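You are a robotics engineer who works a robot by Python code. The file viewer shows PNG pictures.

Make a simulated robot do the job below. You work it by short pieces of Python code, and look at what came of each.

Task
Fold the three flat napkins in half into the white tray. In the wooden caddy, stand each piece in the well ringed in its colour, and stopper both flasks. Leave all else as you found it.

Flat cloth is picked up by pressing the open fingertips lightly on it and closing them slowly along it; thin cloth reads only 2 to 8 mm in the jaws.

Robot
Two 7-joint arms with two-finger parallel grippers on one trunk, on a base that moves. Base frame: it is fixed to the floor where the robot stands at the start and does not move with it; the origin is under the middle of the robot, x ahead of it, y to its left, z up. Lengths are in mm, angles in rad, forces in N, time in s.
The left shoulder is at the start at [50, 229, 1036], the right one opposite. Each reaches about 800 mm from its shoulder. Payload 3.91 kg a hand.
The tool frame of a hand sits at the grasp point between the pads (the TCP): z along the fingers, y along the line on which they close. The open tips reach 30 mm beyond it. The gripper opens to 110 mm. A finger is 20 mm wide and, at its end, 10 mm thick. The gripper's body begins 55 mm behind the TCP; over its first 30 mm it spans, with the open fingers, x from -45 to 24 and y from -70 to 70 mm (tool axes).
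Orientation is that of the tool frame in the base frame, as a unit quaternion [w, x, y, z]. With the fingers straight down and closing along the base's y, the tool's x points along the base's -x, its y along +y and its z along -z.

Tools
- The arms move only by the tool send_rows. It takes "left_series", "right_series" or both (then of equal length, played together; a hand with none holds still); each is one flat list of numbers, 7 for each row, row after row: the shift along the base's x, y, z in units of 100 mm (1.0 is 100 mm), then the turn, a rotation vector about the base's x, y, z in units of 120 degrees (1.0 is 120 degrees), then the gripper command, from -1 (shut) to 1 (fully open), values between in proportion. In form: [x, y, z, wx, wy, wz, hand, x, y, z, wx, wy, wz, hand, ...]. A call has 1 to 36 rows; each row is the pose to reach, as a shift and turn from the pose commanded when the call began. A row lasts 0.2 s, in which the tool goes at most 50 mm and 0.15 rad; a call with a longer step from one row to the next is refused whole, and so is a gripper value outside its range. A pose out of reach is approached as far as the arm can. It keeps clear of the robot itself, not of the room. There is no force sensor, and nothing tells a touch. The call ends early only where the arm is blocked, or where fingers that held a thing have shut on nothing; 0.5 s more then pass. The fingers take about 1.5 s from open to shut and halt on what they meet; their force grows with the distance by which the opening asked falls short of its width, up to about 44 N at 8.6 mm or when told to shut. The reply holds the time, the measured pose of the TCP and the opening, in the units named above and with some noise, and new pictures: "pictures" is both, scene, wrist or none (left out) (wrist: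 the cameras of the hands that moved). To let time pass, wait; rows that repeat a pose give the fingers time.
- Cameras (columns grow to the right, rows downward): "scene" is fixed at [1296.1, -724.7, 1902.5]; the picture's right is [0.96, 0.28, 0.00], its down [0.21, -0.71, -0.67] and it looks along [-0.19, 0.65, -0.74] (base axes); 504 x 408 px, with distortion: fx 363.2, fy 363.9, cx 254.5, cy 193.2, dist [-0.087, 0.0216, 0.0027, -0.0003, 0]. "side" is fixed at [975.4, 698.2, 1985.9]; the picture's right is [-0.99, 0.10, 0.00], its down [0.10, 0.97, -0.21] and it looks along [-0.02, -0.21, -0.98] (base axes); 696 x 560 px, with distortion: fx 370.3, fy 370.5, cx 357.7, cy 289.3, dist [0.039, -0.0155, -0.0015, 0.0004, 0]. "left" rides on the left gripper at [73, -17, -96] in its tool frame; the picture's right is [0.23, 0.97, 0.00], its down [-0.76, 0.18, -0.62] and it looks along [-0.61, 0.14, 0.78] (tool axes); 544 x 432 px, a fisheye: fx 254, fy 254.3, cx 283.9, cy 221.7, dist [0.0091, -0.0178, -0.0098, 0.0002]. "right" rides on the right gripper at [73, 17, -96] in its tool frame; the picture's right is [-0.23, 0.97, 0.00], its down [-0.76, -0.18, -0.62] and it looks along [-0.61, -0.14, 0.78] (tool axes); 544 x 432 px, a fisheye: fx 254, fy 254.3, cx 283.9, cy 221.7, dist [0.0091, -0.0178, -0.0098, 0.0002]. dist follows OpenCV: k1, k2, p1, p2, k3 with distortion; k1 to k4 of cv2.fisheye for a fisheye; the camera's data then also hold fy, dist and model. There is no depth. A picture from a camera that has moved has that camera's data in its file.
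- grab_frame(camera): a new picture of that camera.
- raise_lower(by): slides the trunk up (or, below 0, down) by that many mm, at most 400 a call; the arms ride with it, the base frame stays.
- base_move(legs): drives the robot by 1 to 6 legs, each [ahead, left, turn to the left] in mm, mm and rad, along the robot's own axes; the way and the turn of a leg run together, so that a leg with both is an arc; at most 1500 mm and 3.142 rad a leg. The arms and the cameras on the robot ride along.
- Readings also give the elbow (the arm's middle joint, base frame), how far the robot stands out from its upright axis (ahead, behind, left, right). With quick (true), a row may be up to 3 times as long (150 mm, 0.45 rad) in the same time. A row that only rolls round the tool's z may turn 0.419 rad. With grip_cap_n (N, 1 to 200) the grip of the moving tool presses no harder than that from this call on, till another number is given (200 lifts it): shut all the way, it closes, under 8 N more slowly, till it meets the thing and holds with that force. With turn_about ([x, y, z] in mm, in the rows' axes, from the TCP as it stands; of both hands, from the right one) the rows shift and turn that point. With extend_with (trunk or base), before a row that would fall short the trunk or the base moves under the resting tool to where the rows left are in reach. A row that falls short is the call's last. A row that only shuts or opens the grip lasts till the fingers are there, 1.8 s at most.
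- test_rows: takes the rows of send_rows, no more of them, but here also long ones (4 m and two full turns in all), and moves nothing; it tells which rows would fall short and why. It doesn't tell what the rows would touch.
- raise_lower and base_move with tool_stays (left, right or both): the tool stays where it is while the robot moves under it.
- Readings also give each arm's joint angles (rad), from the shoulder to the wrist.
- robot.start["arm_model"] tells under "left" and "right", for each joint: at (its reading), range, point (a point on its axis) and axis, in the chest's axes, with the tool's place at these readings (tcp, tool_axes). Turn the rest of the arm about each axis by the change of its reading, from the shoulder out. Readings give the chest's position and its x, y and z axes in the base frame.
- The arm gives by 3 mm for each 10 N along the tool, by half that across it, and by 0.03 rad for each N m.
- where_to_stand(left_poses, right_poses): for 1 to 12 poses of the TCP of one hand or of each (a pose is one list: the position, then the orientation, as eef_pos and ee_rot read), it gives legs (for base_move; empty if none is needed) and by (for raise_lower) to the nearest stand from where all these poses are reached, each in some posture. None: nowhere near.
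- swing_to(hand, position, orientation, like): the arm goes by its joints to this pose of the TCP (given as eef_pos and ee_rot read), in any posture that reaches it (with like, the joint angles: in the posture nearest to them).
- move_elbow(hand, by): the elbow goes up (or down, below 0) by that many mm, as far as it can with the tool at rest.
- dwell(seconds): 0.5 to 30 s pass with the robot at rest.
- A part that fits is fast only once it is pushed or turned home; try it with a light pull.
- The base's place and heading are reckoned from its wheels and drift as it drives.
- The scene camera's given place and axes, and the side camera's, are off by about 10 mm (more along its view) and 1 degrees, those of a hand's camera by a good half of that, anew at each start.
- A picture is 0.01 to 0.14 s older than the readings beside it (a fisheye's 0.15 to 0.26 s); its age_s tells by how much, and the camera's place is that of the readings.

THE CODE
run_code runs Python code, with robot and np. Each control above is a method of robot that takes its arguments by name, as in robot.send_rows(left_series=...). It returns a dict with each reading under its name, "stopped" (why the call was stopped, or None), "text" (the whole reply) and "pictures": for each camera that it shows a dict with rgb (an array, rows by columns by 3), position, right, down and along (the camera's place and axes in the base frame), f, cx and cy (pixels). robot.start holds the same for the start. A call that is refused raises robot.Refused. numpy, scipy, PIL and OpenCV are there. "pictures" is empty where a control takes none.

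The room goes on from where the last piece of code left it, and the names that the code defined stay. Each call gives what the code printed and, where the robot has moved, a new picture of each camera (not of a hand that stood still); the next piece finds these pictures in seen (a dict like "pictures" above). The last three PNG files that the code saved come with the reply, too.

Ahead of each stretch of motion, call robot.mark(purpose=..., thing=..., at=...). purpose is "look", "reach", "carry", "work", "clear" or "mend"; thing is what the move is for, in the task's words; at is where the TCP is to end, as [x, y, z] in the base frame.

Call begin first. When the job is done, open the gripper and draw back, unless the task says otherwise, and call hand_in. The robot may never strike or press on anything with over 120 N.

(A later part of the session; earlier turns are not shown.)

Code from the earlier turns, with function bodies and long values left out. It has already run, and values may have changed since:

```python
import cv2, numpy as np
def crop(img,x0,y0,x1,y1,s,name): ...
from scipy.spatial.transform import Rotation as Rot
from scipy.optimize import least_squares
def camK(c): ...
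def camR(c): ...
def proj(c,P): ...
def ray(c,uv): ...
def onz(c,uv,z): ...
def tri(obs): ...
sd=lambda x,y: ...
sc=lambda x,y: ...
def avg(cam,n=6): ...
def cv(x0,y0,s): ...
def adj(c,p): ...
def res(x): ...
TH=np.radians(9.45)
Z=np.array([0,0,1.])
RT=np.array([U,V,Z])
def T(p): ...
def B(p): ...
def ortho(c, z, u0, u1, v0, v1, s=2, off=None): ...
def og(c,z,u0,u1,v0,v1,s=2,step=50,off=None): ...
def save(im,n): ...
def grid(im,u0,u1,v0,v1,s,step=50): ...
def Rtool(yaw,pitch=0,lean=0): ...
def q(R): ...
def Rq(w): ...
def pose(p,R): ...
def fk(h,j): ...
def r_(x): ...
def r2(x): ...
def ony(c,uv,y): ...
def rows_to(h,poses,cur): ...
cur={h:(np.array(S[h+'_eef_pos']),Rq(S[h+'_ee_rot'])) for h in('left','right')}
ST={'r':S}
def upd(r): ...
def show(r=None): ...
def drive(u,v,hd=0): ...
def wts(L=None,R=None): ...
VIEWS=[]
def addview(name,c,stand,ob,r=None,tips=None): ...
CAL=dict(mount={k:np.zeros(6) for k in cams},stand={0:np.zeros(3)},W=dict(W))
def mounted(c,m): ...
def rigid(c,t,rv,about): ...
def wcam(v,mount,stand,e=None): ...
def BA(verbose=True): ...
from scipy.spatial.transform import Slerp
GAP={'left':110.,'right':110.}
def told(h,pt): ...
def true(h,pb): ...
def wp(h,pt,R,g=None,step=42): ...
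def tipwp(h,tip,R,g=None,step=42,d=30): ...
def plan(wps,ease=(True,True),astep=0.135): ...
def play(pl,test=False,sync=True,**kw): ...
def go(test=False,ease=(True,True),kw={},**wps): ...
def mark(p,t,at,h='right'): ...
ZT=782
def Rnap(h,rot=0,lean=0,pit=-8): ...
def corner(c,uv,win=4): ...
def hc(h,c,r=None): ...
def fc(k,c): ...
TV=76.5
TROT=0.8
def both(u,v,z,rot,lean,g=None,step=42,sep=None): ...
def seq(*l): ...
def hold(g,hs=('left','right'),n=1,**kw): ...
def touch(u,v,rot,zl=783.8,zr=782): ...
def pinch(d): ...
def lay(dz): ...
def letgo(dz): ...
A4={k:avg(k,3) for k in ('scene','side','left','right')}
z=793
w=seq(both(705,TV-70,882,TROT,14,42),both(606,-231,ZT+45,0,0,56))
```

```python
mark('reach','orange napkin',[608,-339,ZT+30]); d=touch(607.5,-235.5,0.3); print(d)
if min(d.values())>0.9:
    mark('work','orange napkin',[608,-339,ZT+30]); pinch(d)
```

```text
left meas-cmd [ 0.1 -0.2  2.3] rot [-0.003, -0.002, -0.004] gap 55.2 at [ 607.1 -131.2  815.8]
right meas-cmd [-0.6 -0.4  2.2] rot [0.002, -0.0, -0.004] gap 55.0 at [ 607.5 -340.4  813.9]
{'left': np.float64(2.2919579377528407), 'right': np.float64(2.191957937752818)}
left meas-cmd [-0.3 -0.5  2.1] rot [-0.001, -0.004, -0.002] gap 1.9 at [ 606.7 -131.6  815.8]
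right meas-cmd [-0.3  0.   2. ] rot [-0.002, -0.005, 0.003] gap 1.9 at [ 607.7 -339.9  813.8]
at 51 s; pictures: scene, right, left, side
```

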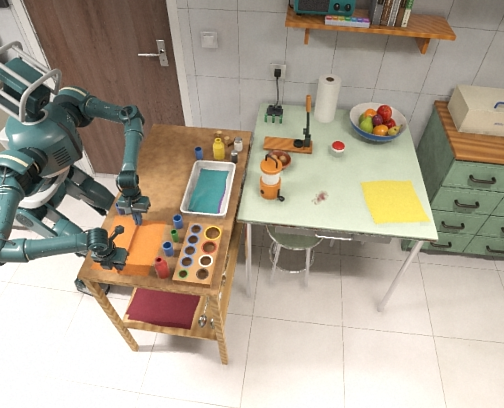

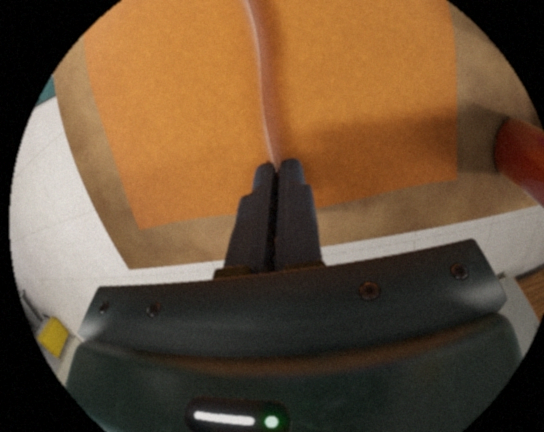

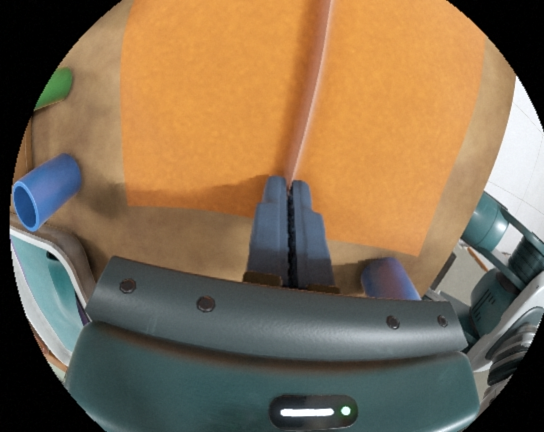

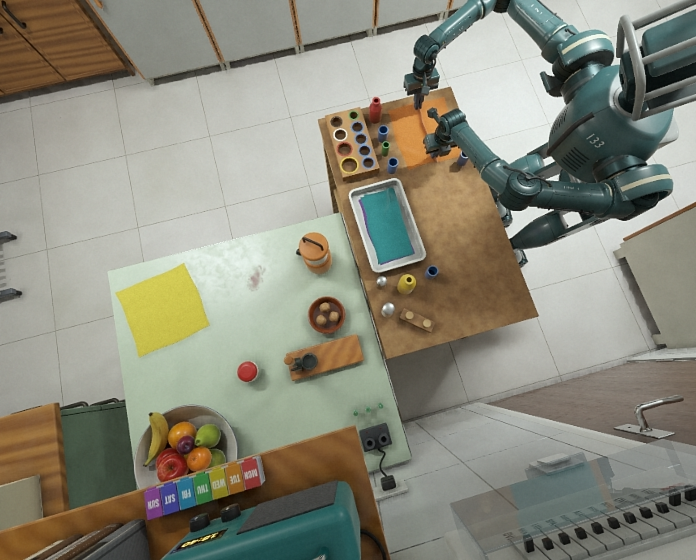

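```python
w=seq(both(607.5,-235.5,ZT+128,0.3,0,0,step=25),both(612,-205,ZT+166,0.5,2,step=28),both(655,25,ZT+168,TROT,8,step=38),both(730,TV,ZT+167,TROT,16,step=36),both(800,TV,ZT+163,TROT,24,step=34),both(885,TV,ZT+155,TROT,34,step=26),both(902,TV,ZT+130,TROT,35,step=14))
if go(test=True,**w):
    mark('carry','orange napkin',[885,TV-100,ZT+155]); go(**w); show()
    A4={k:avg(k,3) for k in ('scene','side')}
    crop(A4['scene']['rgb'],120,110,280,250,6,'a.png'); crop(A4['side']['rgb'],320,130,500,290,5,'b.png')
```

```text
24 rows: every row is in reach
left meas-cmd [-0.  -0.4 -0.5] rot [0.003, -0.002, -0.001] gap 1.9 at [883.5 180.3 935.8]
right meas-cmd [-0.   1.2 -0. ] rot [-0.002, 0.004, 0.003] gap 1.9 at [886.4 -26.9 936.3]
t 56.5 stopped None base [166.0, 80.2, 0.117] chest [164.3, 78.1, 1036.2]
left T [886.1 181.2 935.8] gap 1.9 z [0.571, -0.13, -0.811] y [-0.818, -0.009, -0.575] j [1.754, 0.414, -1.745, 1.033, -1.665, 1.007, -0.873] elb [ 526.   370.5 1086. ]
right T [889.2 -26.  936.3] gap 1.9 z [0.562, 0.148, -0.814] y [0.822, 0.015, 0.57] j [1.698, 0.099, -1.653, 0.735, -1.658, 1.037, -0.984] elb [ 522.4 -204.7 1074.1]
at 57 s; pictures: scene, right, left, side, a.png, b.png
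```

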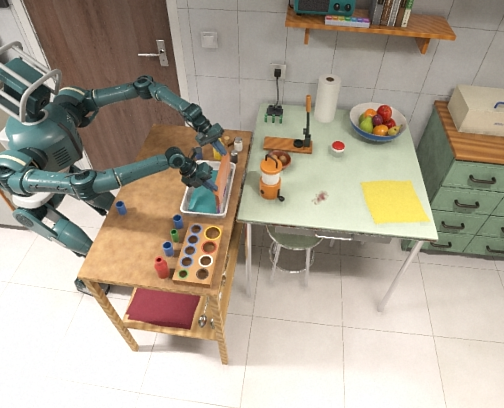

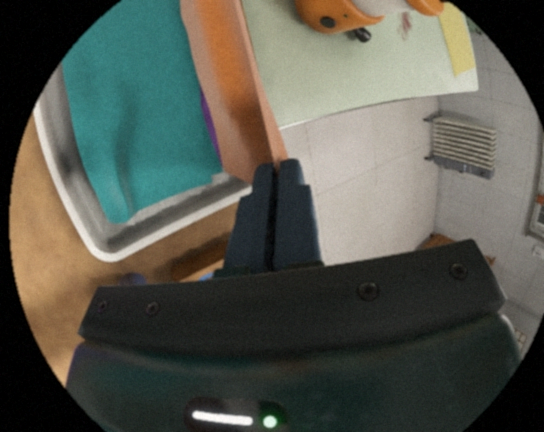

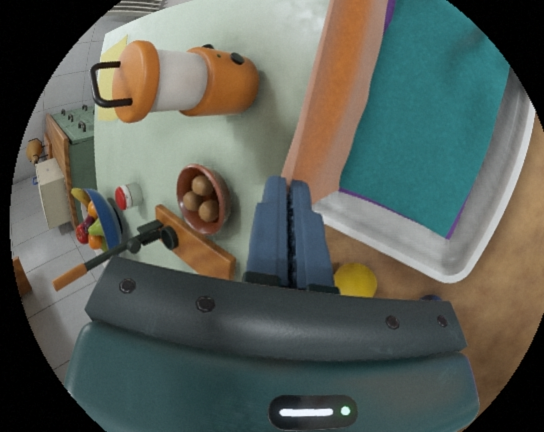

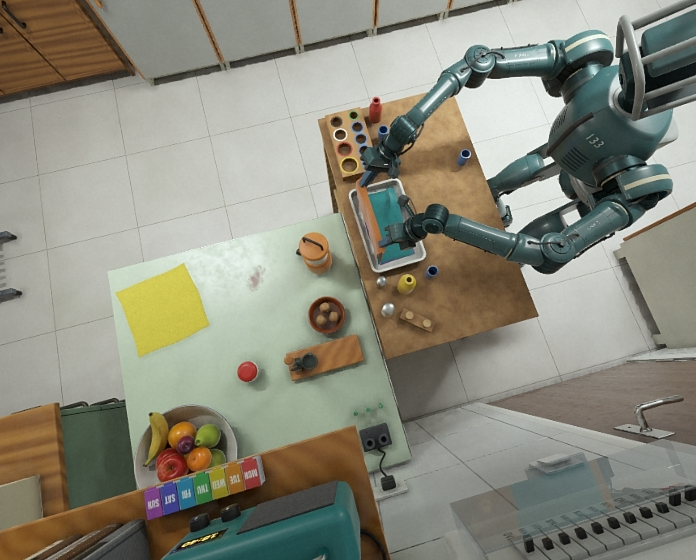

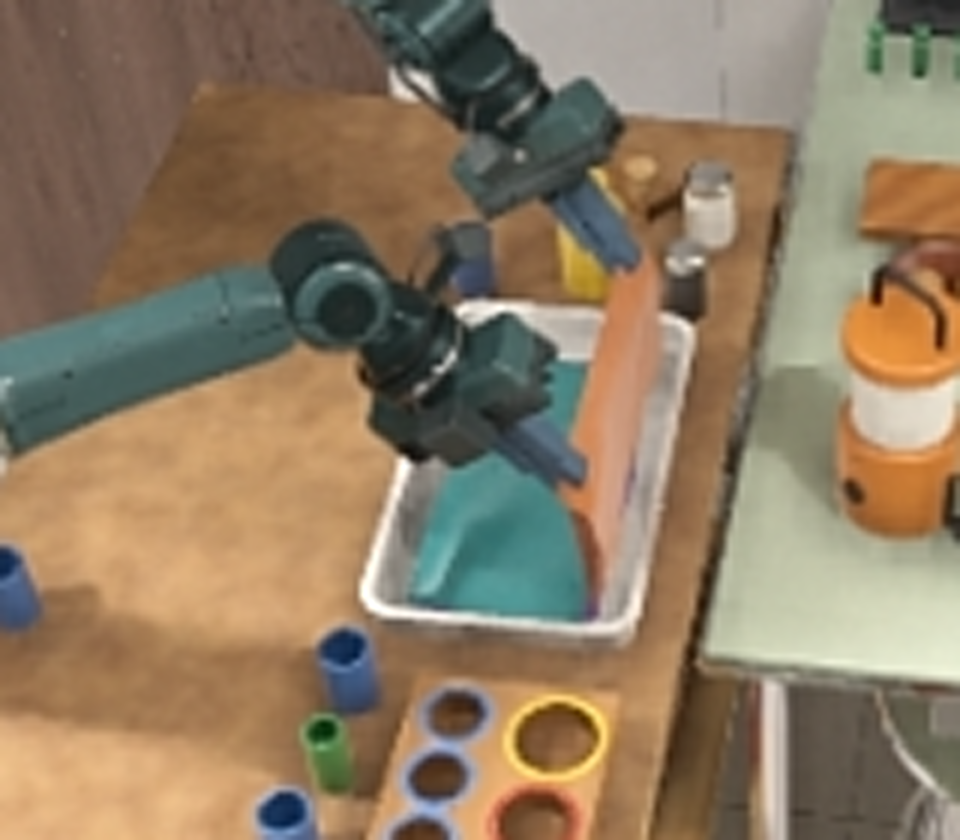

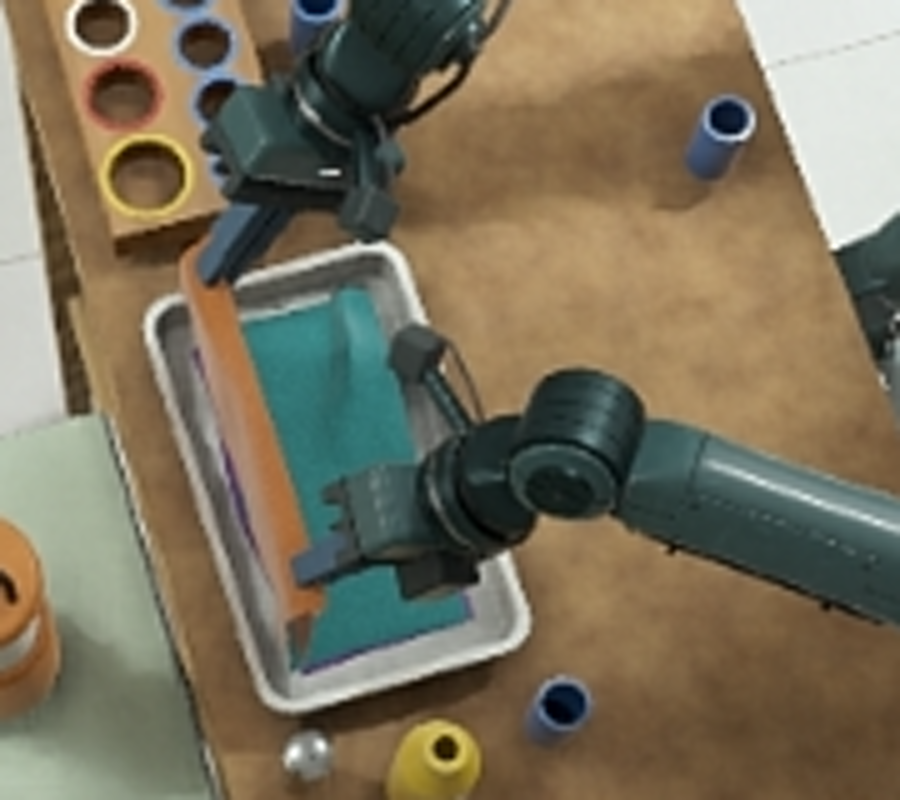

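```python
w=seq(both(899,TV,901,TROT,35,step=10),both(884,TV,892,TROT,35,step=12),both(817,TV,823,TROT,30,step=17),both(803,TV,808,TROT,28,step=10))
mark('work','orange napkin',[790,TV-100,835]); go(**w); show()
A4={k:avg(k,3) for k in ('scene','side')}
crop(A4['scene']['rgb'],120,110,280,250,6,'a.png'); crop(A4['side']['rgb'],320,130,500,290,5,'b.png')
```

```text
left meas-cmd [-0.5 -0.6 -0.3] rot [0.001, -0.003, -0.002] gap 1.9 at [787.1 180.1 833.9]
right meas-cmd [-0.9  0.3 -0.5] rot [0.003, 0.002, 0.002] gap 1.9 at [789.6 -27.8 833.7]
t 59.8 stopped None base [166.0, 80.2, 0.117] chest [164.2, 78.0, 1036.0]
left T [789.7 180.9 833.9] gap 1.9 z [0.469, -0.132, -0.873] y [-0.882, -0.01, -0.472] j [1.691, 0.606, -1.864, 1.504, -1.815, 0.963, -0.532] elb [ 505.7  425.6 1062.1]
right T [792.4 -27.1 833.7] gap 1.9 z [0.461, 0.149, -0.875] y [0.884, 0.013, 0.468] j [1.621, 0.344, -1.77, 1.319, -1.813, 1.007, -0.578] elb [ 509.8 -279.4 1047.1]
at 60 s; pictures: scene, right, left, side, a.png, b.png
```

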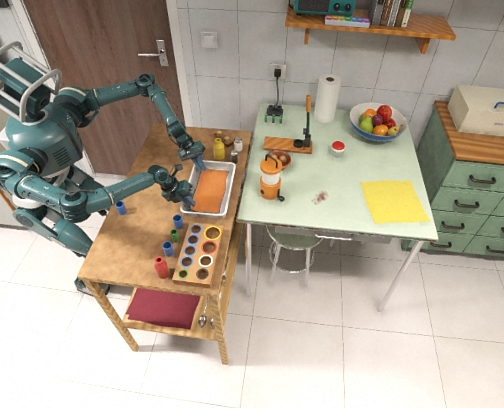

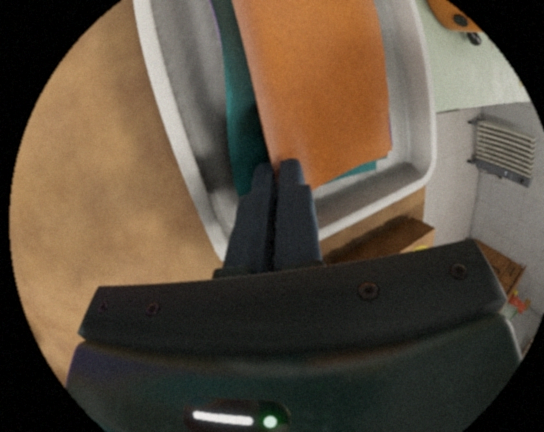

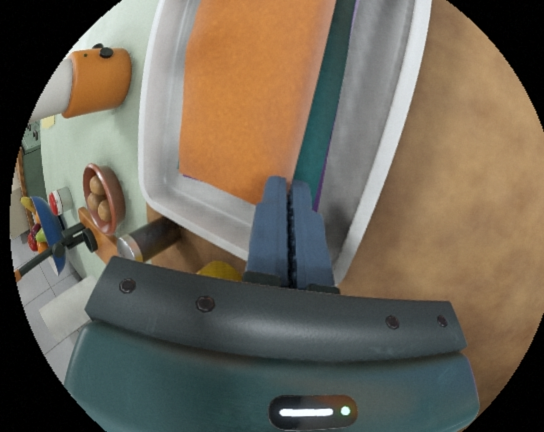

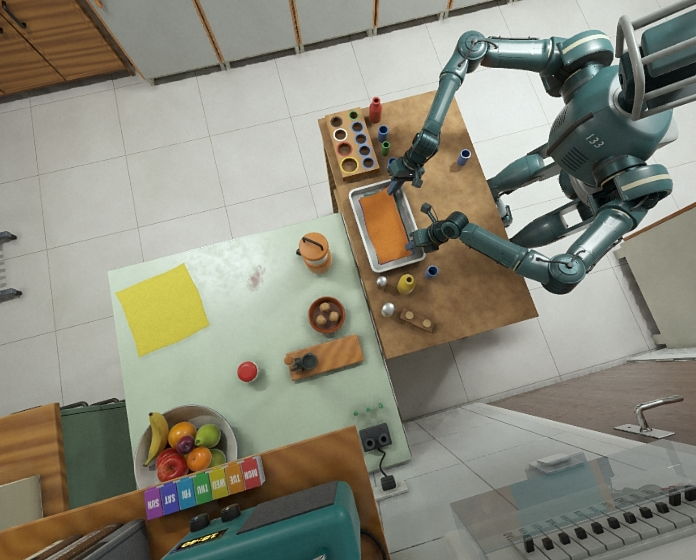

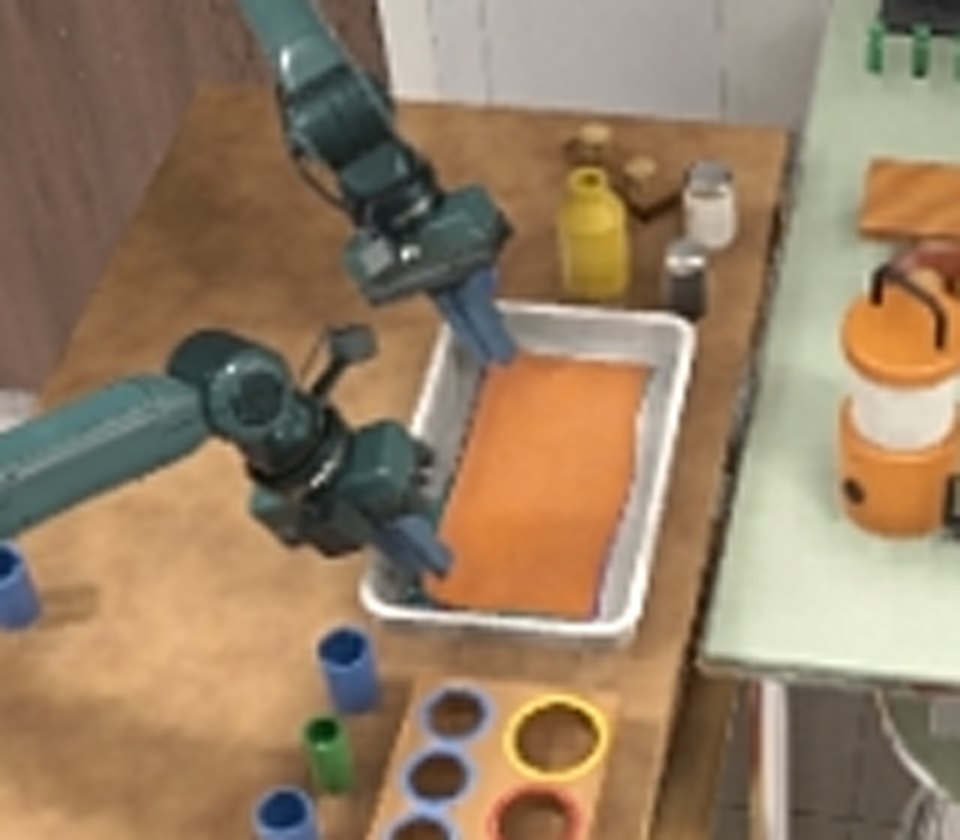

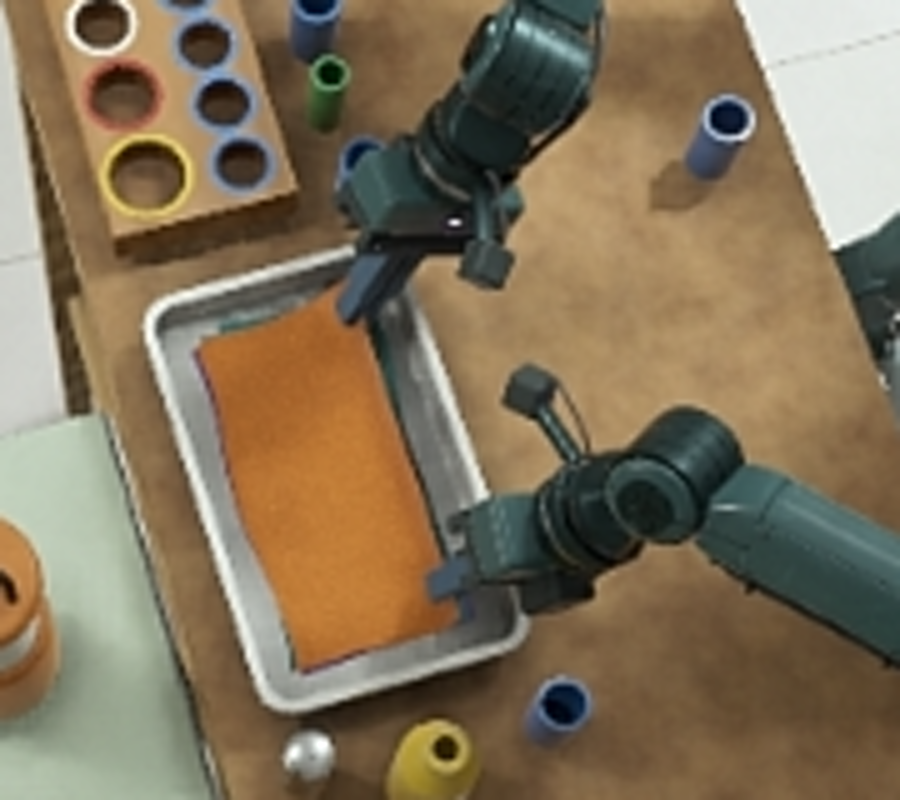

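```python
mark('clear','orange napkin',[760,TV-100,894]); letgo(11)
A7={k:avg(k,6) for k in ('scene','side','left','right')}
z=797
save(np.hstack([og(hc('left',A7['left']),z,730,960,60,260,2.5,25),og(hc('right',A7['right']),z,730,960,-100,100,2.5,25)]),'a.png')
crop(A7['scene']['rgb'],190,120,255,175,16,'b.png')
crop(A7['side']['rgb'],365,255,450,345,11,'c.png')
```

```text
left meas-cmd [-0.1 -0.3 -0. ] rot [-0.001, -0.003, -0.001] gap 24.5 at [757.9 180.4 893.9]
right meas-cmd [-0.6 -0.4  0.4] rot [-0.005, -0.003, -0.0] gap 24.5 at [760.3 -28.5 894.3]
at 62 s; pictures: scene, right, left, side, a.png, b.png, c.png
```

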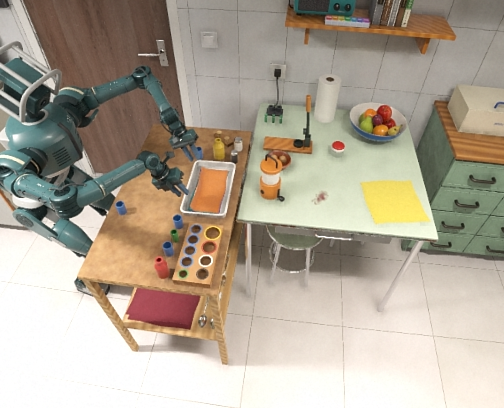

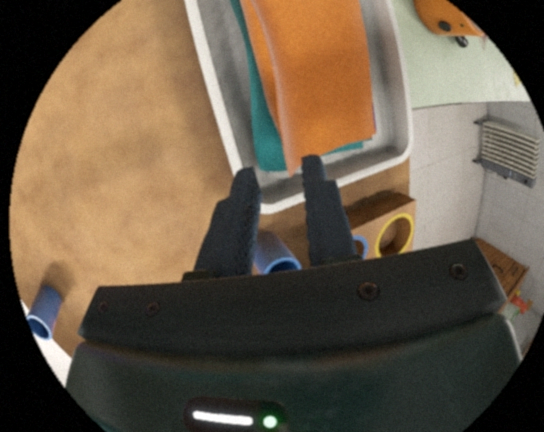

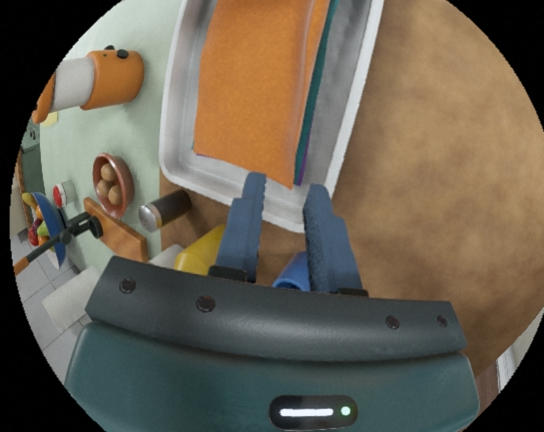

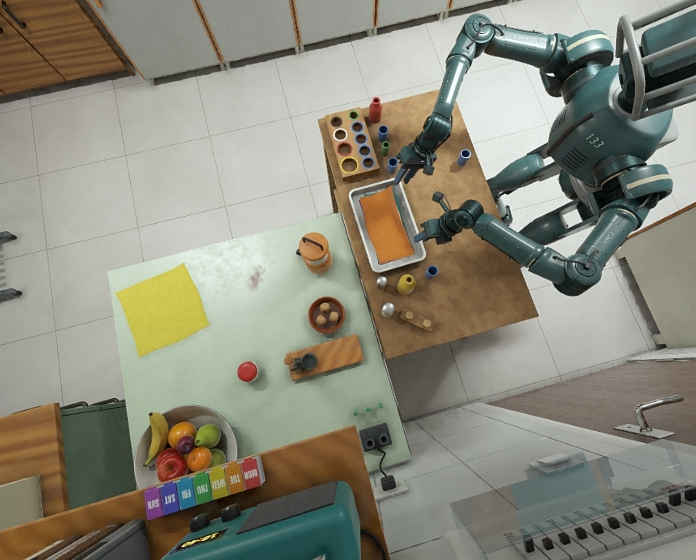

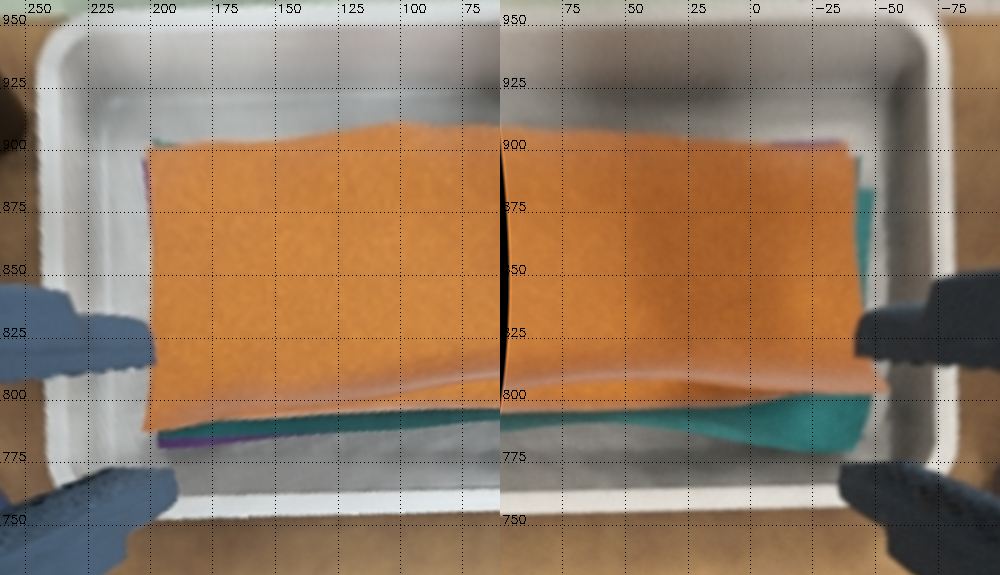

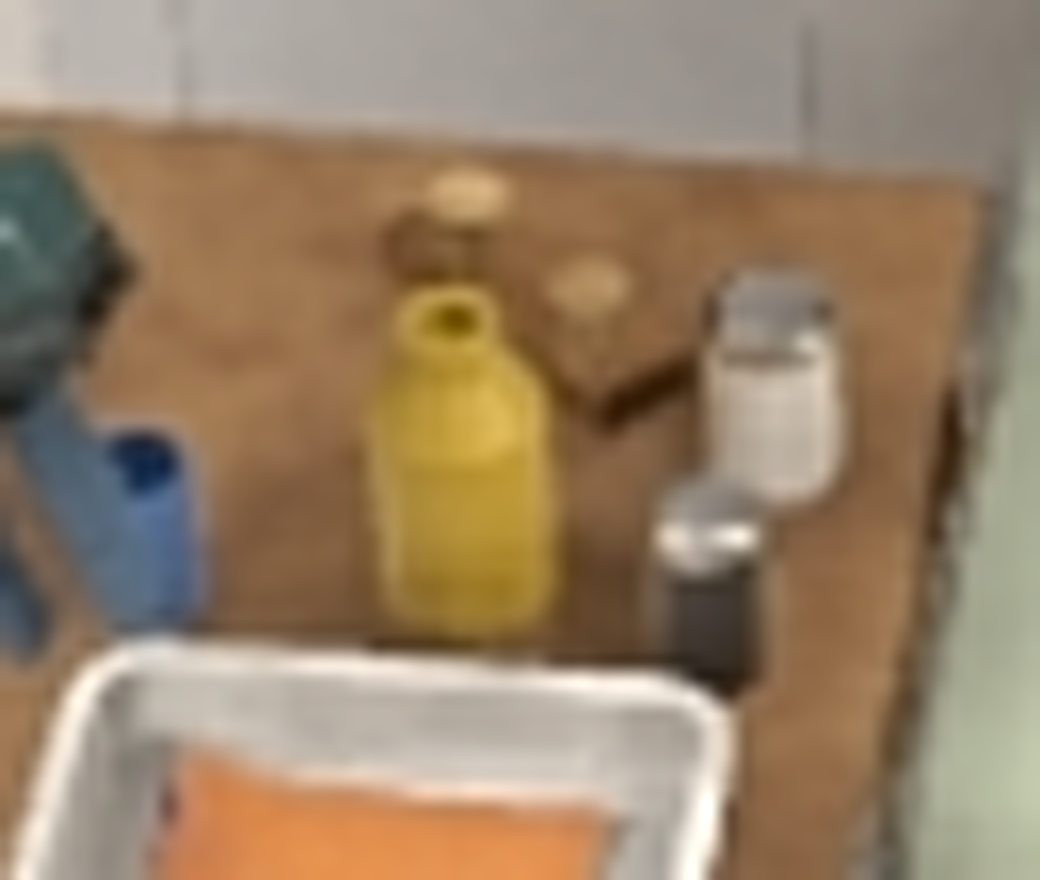

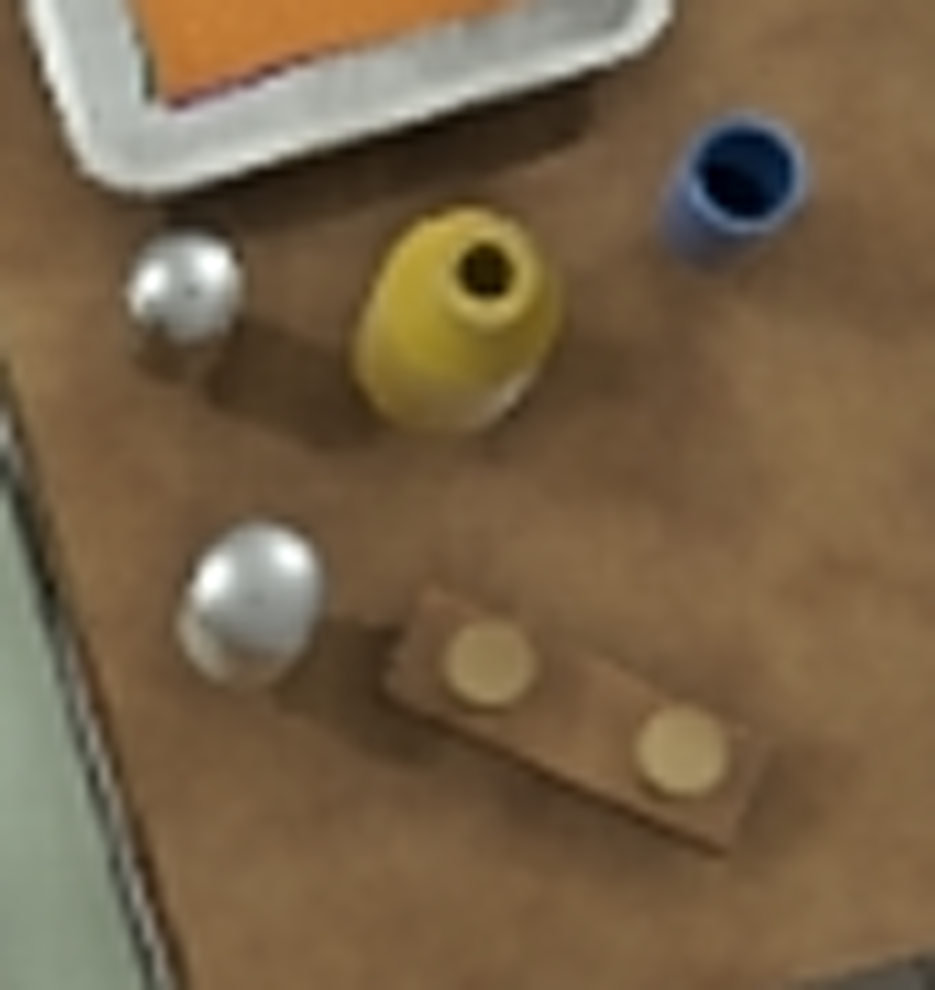

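```python
from scipy.ndimage import map_coordinates, gaussian_filter1d
def circ(u,v,z,r,a=None):
    a=np.linspace(0,2*np.pi,73) if a is None else a
    return B(np.stack([u+r*np.cos(a),v+r*np.sin(a),np.full(len(a),float(z))],1))
def overlay(c,circles,box=None,s=6,name='a.png',pad=25,pts3=()):
    ps=[proj(c,circ(*k)) for k in circles]
    if box is None:
        al=np.vstack(ps); H,Wd=c['rgb'].shape[:2]
        box=(max(int(al[:,0].min())-pad,0),max(int(al[:,1].min())-pad,0),min(int(al[:,0].max())+pad,Wd),min(int(al[:,1].max())+pad,H))
    x0,y0,x1,y1=box
    im=cv2.resize(np.ascontiguousarray(c['rgb'][y0:y1,x0:x1]),None,fx=s,fy=s,interpolation=cv2.INTER_CUBIC)
    for p in ps:
        for x,y in (p[::2]-[x0,y0]+.5)*s-.5: cv2.circle(im,(int(round(x)),int(round(y))),1,(0,255,255),-1)
    for p in pts3:
        x,y=(proj(c,p)[0]-[x0,y0]+.5)*s-.5; cv2.circle(im,(int(round(x)),int(round(y))),3,(255,0,255),-1)
    if name: save(im,name); print(name,box,s)
    return im
def vcam(v): return wcam(v,CAL['mount'],CAL['stand'],v.get('e'))
P={n:T(p) for n,p in CAL['W'].items()}
c=vcam(VIEWS[5])
overlay(c,[(*P[n],16) for n in('b2','b3')]+[(*P[n][:2],ZT,16) for n in('b2','b3')]+[(*P['green'],12),(*P['green'][:2],ZT,12),(*P['red'],12),(*P['red'][:2],ZT,19),(*P['red'][:2],ZT+62,19)]+[(*P[n],18.5) for n in('wb1','wb2','wb3','wb4')]+[(*P['wg'],14)],s=5,pad=10,name='a.png')
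c=hc('left',A7['left'])
overlay(c,[(*P['pep'][:2],ZT,14),(*P['pep'][:2],ZT+50,14),(*P['yellow'][:2],ZT,25),(*P['yellow'][:2],ZT+68,25)],s=7,pad=10,name='b.png')
c=fc('scene',A7['scene']); c2=fc('side',A7['side'])
L=[(*P['pep'][:2],ZT,14),(*P['pep'][:2],ZT+52,14),(*P['yellow'][:2],ZT,25),(*P['yellow'][:2],ZT+68,25),(*P['yellow'],13),(*P['salt'][:2],ZT,18),(*P['salt'][:2],ZT+52,18),(*P['st1'],13),(*P['st2'],13)]
i1=overlay(c,L,box=(205,122,252,170),s=14,name=None); i2=overlay(c2,L,box=(370,268,440,335),s=10,name=None)
save(np.hstack([i1[:670],i2]),'c.png')
```

```text
a.png (169, 158, 403, 285) 5
b.png (137, 179, 260, 304) 7
at 62 s; pictures: a.png, b.png, c.png
```

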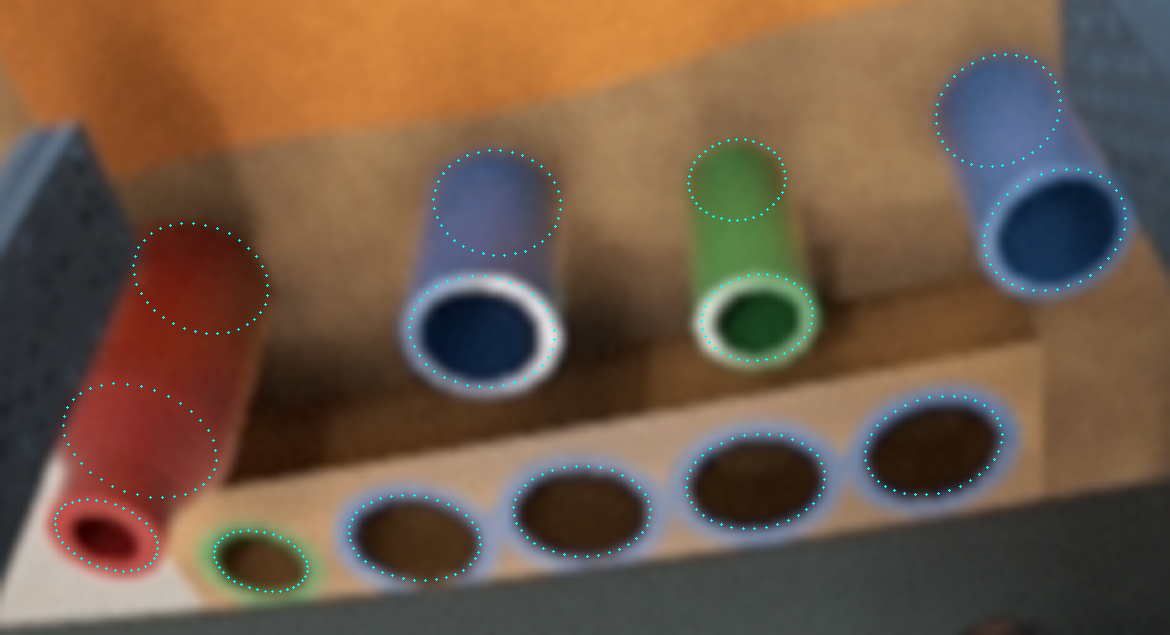

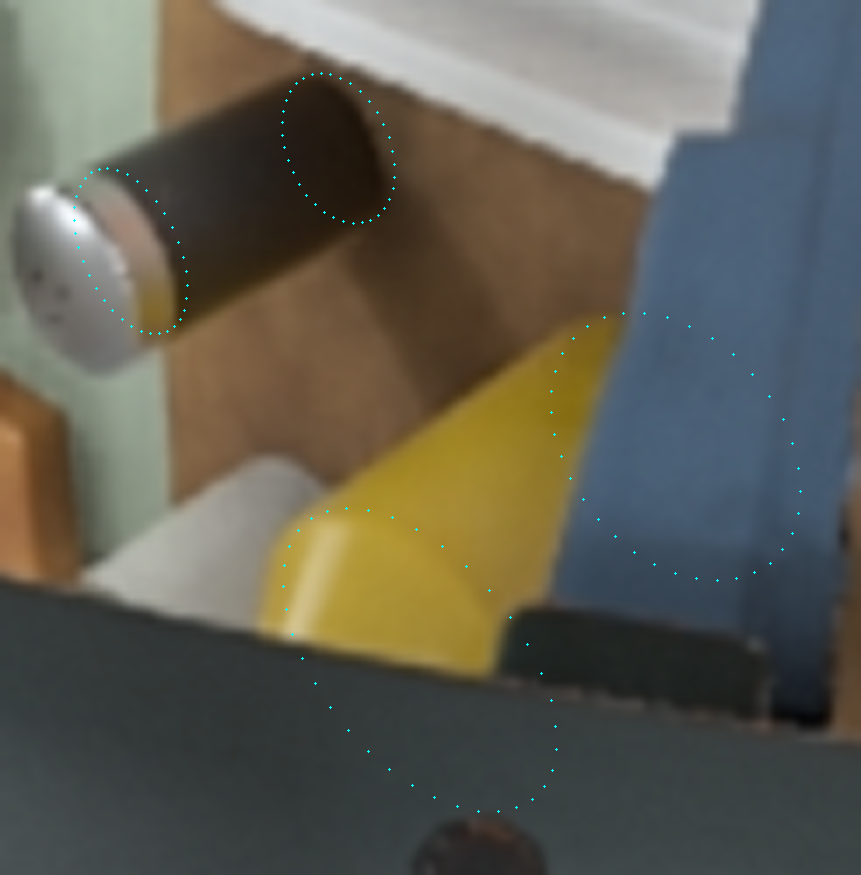

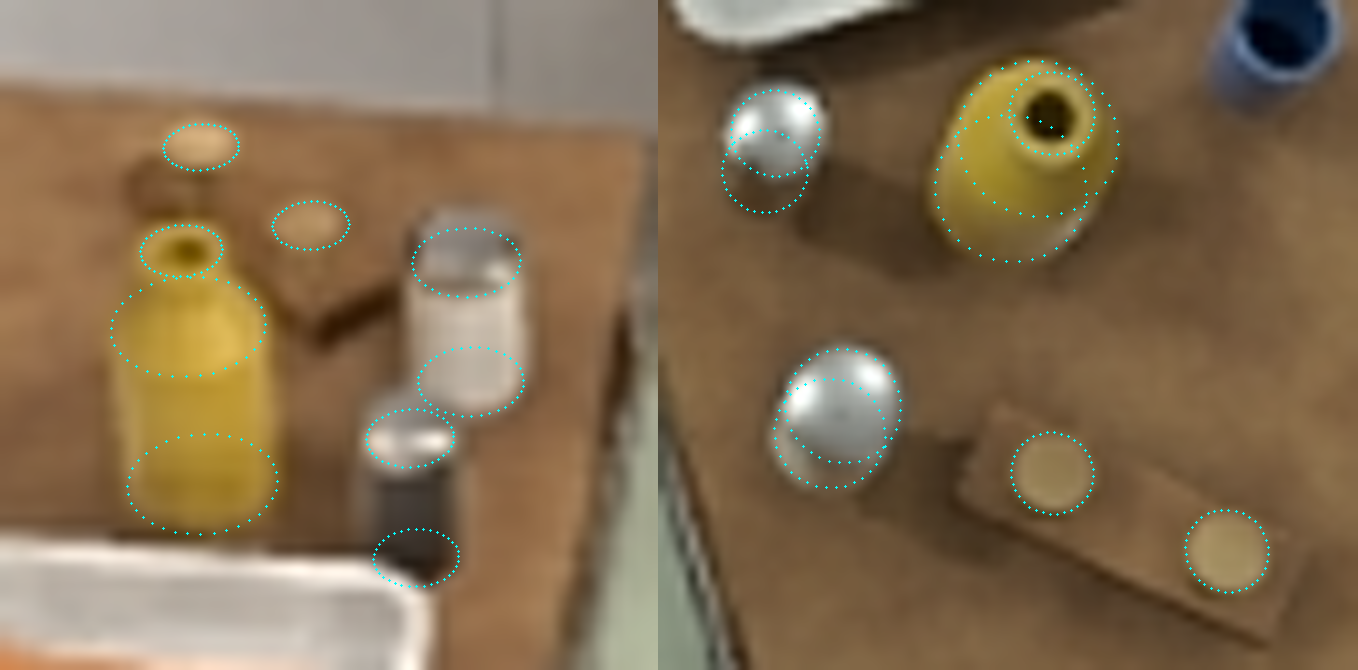

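```python
ZC=815.; ZF=787.
# profiles: list of (z0,z1,r) above the piece's bottom
PROF=dict(yellow=[(0,68,25.5),(68,77,23),(77,86,18),(86,100,13.5)],red=[(0,64,20),(64,71,18),(71,78,15),(78,92,12.7)],pep=[(0,62,15.5)],salt=[(0,62,19)],green=[(0,54,12.4)],
 b1=[(0,51,16.5)],b2=[(0,51,16.5)],b3=[(0,51,16.5)],b4=[(0,51,16.5)],st1=[(0,34,13)],st2=[(0,34,13)])
POS={n:np.array([P[n][0],P[n][1],ZT],float) for n in PROF}
BOX=dict(caddy=([812,-368,ZT],[946,-120,ZC]),tray=([754,-75,ZT],[943,234,818]),table=([458,-388,700],[972,505,ZT]))
def boxpts(x0,x1,y0,y1,z0,z1,d):
    g=np.meshgrid(*[np.linspace(a,b,max(2,int(abs(b-a)/d)+2)) for a,b in((x0,x1),(y0,y1),(z0,z1))]); return np.stack([a.ravel() for a in g],1)
def handpts(h,g):
    g=g/2; F=np.vstack([boxpts(-10,10,s*g,s*(g+10.5),8,30,4) for s in(1,-1)]+[boxpts(-11,11,s*g,s*(g+16),-55,8,5) for s in(1,-1)])
    yc=-17 if h=='left' else 17
    Bd=np.vstack([boxpts(-45,24,-70,70,-85,-55,8),boxpts(-48,48,-55,55,-200,-85,16),boxpts(62,106,yc-20,yc+20,-140,-84,10)])
    return F,Bd
def dcyl(Q,pos,prof):
    r=np.hypot(Q[:,0]-pos[0],Q[:,1]-pos[1]); best=1e9
    for z0,z1,R in prof:
        dr=r-R; dz=np.maximum(pos[2]+z0-Q[:,2],Q[:,2]-pos[2]-z1)
        best=min(best,(np.hypot(np.maximum(dr,0),np.maximum(dz,0))+np.minimum(np.maximum(dr,dz),0)).min())
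    return best
def dbox(Q,b):
    d=np.maximum(np.array(b[0])-Q,Q-np.array(b[1])); return (np.linalg.norm(np.maximum(d,0),axis=1)+np.minimum(d.max(1),0)).min()
HELD={}
def clear(pl,lim=14,quiet=False):
    out={}
    for h,rows in pl.items():
        rows=[(cur[h][0],cur[h][1],GAP[h])]+list(rows)
        for i in range(1,len(rows)):
            sl=Slerp([0,1],Rot.concatenate([rows[i-1][1],rows[i][1]]))
            for t in (.34,.67,1):
                p=true(h,rows[i-1][0]*(1-t)+rows[i][0]*t); R=RT@sl(t).as_matrix(); g=rows[i-1][2]*(1-t)+rows[i][2]*t
                hd=HELD.get(h); F,Bd=handpts(h,hd['w'] if hd else g); parts=dict(fing=F,body=Bd)
                if hd: parts['held']=hd['pts']
                for pn,Q in parts.items():
                    Q=Q@R.T+p
                    for n in list(POS)+list(BOX):
                        if hd and n==hd['name']: continue
                        d=dcyl(Q,POS[n],PROF[n]) if n in POS else dbox(Q,BOX[n])
                        if d<lim and d<out.get((h,pn,n),(1e9,))[0]: out[h,pn,n]=(round(float(d),1),i)
    if not quiet: print('close:',out)
    return out
# reach check for the turned stand, moved into the present chest frame
def emul(pt,R,st):
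    a=np.radians(st[2])+TH; ch=np.array(ST['r']['chest position']); ca=np.array(ST['r']['chest axes']); a0=np.arctan2(ca[0,1],ca[0,0])
    Rz=Rot.from_euler('z',a0-a); p=Rz.apply(B(pt)-B([st[0],st[1],0]))+[ch[0],ch[1],0]; return p,Rz*R
st=(145,-112,-45)
for nm,pt,yaw,tilt in (('wy',[912,-160,860],-20,20),('pep',[920,271,850],24,28),('salt',[924,361,850],31,28),('wk',[913,-335,855],-31,28),('wk_hi',[913,-335,915],-31,28),('wg',[847,-344,850],-40,15),('st1',[864,397,830],36,20),('st2',[818,435,830],42,20),('wr',[912,-224,930],-22,20),('b1',[520,-85,845],-35,15)):
    R=Rtool(yaw,tilt); p,R2=emul(np.array(pt,float)-np.array([np.cos(np.radians(yaw)),np.sin(np.radians(yaw)),0])*30*np.sin(np.radians(tilt)),R,st)
    print(nm,robot.test_rows(left_series=rows_to('left',[(p,R2,60)],cur['left']))['text'].replace('\n',' | ')[:300])
```

```text
wy every row is in reach
pep every row is in reach
salt every row is in reach
wk every row is in reach
wk_hi every row is in reach
wg every row is in reach
st1 every row is in reach
st2 every row is in reach
wr every row is in reach
b1 left hand would fall short: row 1 (row 1: joint 4 at its end (1 is at the shoulder); short by 97.0 mm and 0.384 rad; the last pose is in reach with the trunk moved by -200.0 mm; with extend_with the robot looks for a place from which the rows are in reach)
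at 62 s; pictures: scene, side
```

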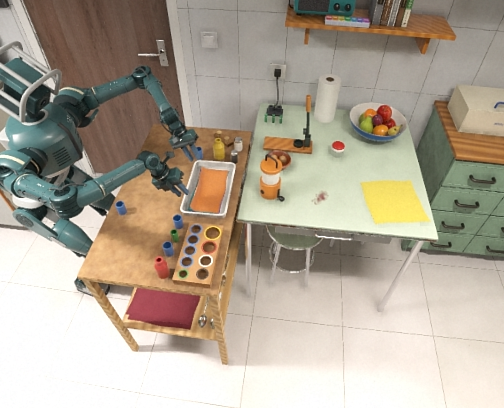

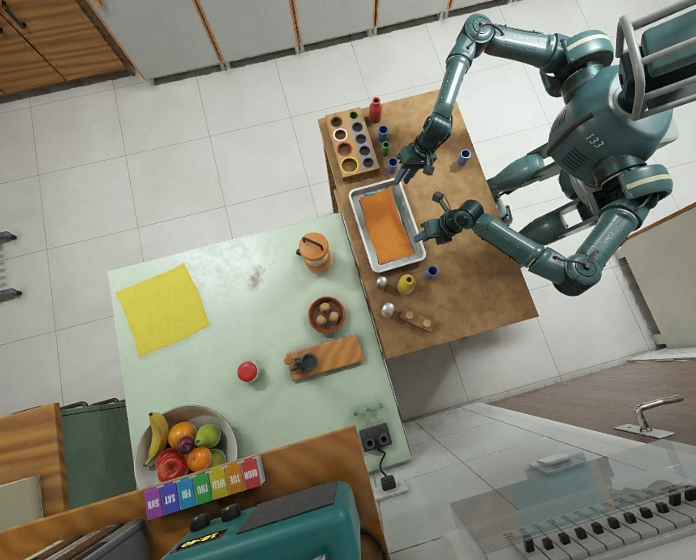

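```python
from matplotlib.path import Path as _P
def handmask(h,c,r=None):
    r=r or ST['r']; p=np.array(r[h+'_eef_pos'],float); R=Rq(r[h+'_ee_rot']); cm=mounted(c,CAL['mount'][h]); g=r[h+'_finger_gap']/2
    m=np.zeros(c['rgb'].shape[:2],np.uint8)
    parts=[boxpts(-10.5,10.5,s*g,s*(g+11),z0,z1,4) for s in(1,-1) for z0,z1 in((8,30.5),)]+[boxpts(-11,11,s*g,s*(g+17),-60,9,5) for s in(1,-1)]+[boxpts(-45,26,-75,75,-85,-52,6)]
    for Q in parts: cv2.fillConvexPoly(m,cv2.convexHull(proj(cm,p+R.apply(Q)).round().astype(np.int32)),1)
    return cv2.dilate(m,np.ones((5,5),np.uint8))>0
def curves(c,ctr,spec,dr=0):
    cp=T(c['position']); a0=np.arctan2(cp[1]-ctr[1],cp[0]-ctr[0]); D=np.hypot(cp[1]-ctr[1],cp[0]-ctr[0]); out=[]
    for s in spec:
        if s[0]=='c':
            _,z,r,b0,b1,sg=s; out.append(circ(ctr[0],ctr[1],ctr[2]+z,r+sg*dr,a0+np.radians(np.linspace(b0,b1,max(6,int((b1-b0)/8))))))
        else:
            _,z0,z1,r=s; r=r+dr; b=np.arccos(min(r/D,.99))
            for sg in(1,-1): out.append(B([[ctr[0]+r*np.cos(a0+sg*b),ctr[1]+r*np.sin(a0+sg*b),ctr[2]+z] for z in np.linspace(z0,z1,14)]))
    return out
def fit(c,items,mask=None,ws=(5,3,2,2),free=(1,1,0,1),name='a.png',s=7,pad=18,box=None):
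    """items: list of (centre, spec); common shift (du,dv,dz) and radius change dr"""
    im=cv2.GaussianBlur(c['rgb'].astype(np.float32),(0,0),0.6); x=np.zeros(4); fr=np.array(free,bool)
    def model(x): return [proj(c,k) for ctr,spec in items for k in curves(c,np.array(ctr,float)+x[:3],spec,x[3])]
    for w in ws:
        M=model(x); p=np.vstack(M); t=np.vstack([np.gradient(m,axis=0) for m in M]); t/=np.linalg.norm(t,axis=1)[:,None]+1e-9; n=t[:,::-1]*[1,-1]
        o=np.arange(-w-1,w+1.01,.2); sp=p[:,None]+o[None,:,None]*n[:,None]
        v=np.stack([map_coordinates(im[...,k],[sp[...,1],sp[...,0]],order=1,mode='nearest') for k in range(3)],-1)
        g=np.linalg.norm(gaussian_filter1d(v,2.5,axis=1,order=1),axis=2)*5; g=g[:,5:-5]; oo=o[5:-5]
        k=(g*np.exp(-.5*(oo/(1.3*w))**2)).argmax(1); k2=np.array([ (lambda a,b:a+gi[a:b].argmax())(max(ki-3,0),ki+4) for gi,ki in zip(g,k)]); gm=g[np.arange(len(g)),k2]
        ok=(gm>4)&(k2>0)&(k2<len(oo)-1); e=p+oo[k2][:,None]*n
        H,Wd=im.shape[:2]; ok&=(p[:,0]>3)&(p[:,0]<Wd-4)&(p[:,1]>3)&(p[:,1]<H-4)
        if mask is not None: ok&=~mask[np.clip(p[:,1].round().astype(int),0,H-1),np.clip(p[:,0].round().astype(int),0,Wd-1)]
        wt=np.minimum(gm/12,1)
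        def rs(y):
            z=x.copy(); z[fr]=y; return (((np.vstack(model(z))-e)*n).sum(1)*wt)[ok]
        sol=least_squares(rs,x[fr],loss='cauchy',f_scale=.5); x[fr]=sol.x
    print('fit du,dv,dz,dr',np.round(x,2).tolist(),'n',int(ok.sum()),'/',len(ok),'med res',round(float(np.median(np.abs(sol.fun))),2))
    if name:
        p=np.vstack(model(x)); 
        x0,y0,x1,y1=box or (max(int(p[:,0].min())-pad,0),max(int(p[:,1].min())-pad,0),min(int(p[:,0].max())+pad,Wd),min(int(p[:,1].max())+pad,H))
        s=min(s,1200/(x1-x0),900/(y1-y0))
        o=cv2.resize(np.ascontiguousarray(c['rgb'][y0:y1,x0:x1]),None,fx=s,fy=s,interpolation=cv2.INTER_CUBIC)
        for (a,b),k in zip((p-[x0,y0]+.5)*s-.5,ok): cv2.circle(o,(int(round(a)),int(round(b))),1,(0,255,255) if k else (255,0,255),-1)
        save(o,name)
    return x
SPEC=dict(cup=[('c',0,16.5,-70,70,1),('s',3,48,16.5),('c',51,16.5,100,260,1),('c',51,13.3,-180,172,0)])
def hd(yaw): return np.array([np.cos(np.radians(yaw)),np.sin(np.radians(yaw)),0])
def axis(yaw,tilt): return hd(yaw)*np.sin(np.radians(tilt))-Z*np.cos(np.radians(tilt))
def tw(h,tip,yaw,tilt,g=None,step=42): return tipwp(h,tip,Rtool(yaw,tilt),g,step)
def run(purpose,thing,lim=14,minclear=3,kw={},ease=(True,True),ign=(),**w):
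    pl=plan(w,ease); cl=clear(pl,lim); bad={k:v for k,v in cl.items() if v[0]<minclear and (k[1],k[2]) not in ign}
    if bad: raise RuntimeError(f'too close {bad}')
    if not play(pl,test=True): raise RuntimeError('reach')
    h='left' if 'left' in w else 'right'
    robot.mark(purpose=purpose,thing=thing,at=[float(a) for a in w[h][-1]['p']]); return play(pl,**kw)
def look(h,n=5):
    c=avg(h,n); return hc(h,c),handmask(h,c),c
G=dict(h='right',n='b1',yaw=-30,tilt=16,zt=36)
tip=POS['b1']+Z*G['zt']+hd(-30)*2
run('reach','blue cup',right=[tw('right',tip-axis(-30,16)*20+Z*22,-30,16,58)]); show()
c,m,raw=look('right'); x=fit(c,[(POS['b1'],SPEC['cup'])],m)
```

```text
Traceback (most recent call last):
  File "code38", line 2, in <module>
    from matplotlib.path import Path as _P
ModuleNotFoundError: No module named 'matplotlib'
at 62 s; pictures: none, as the robot has not moved
```

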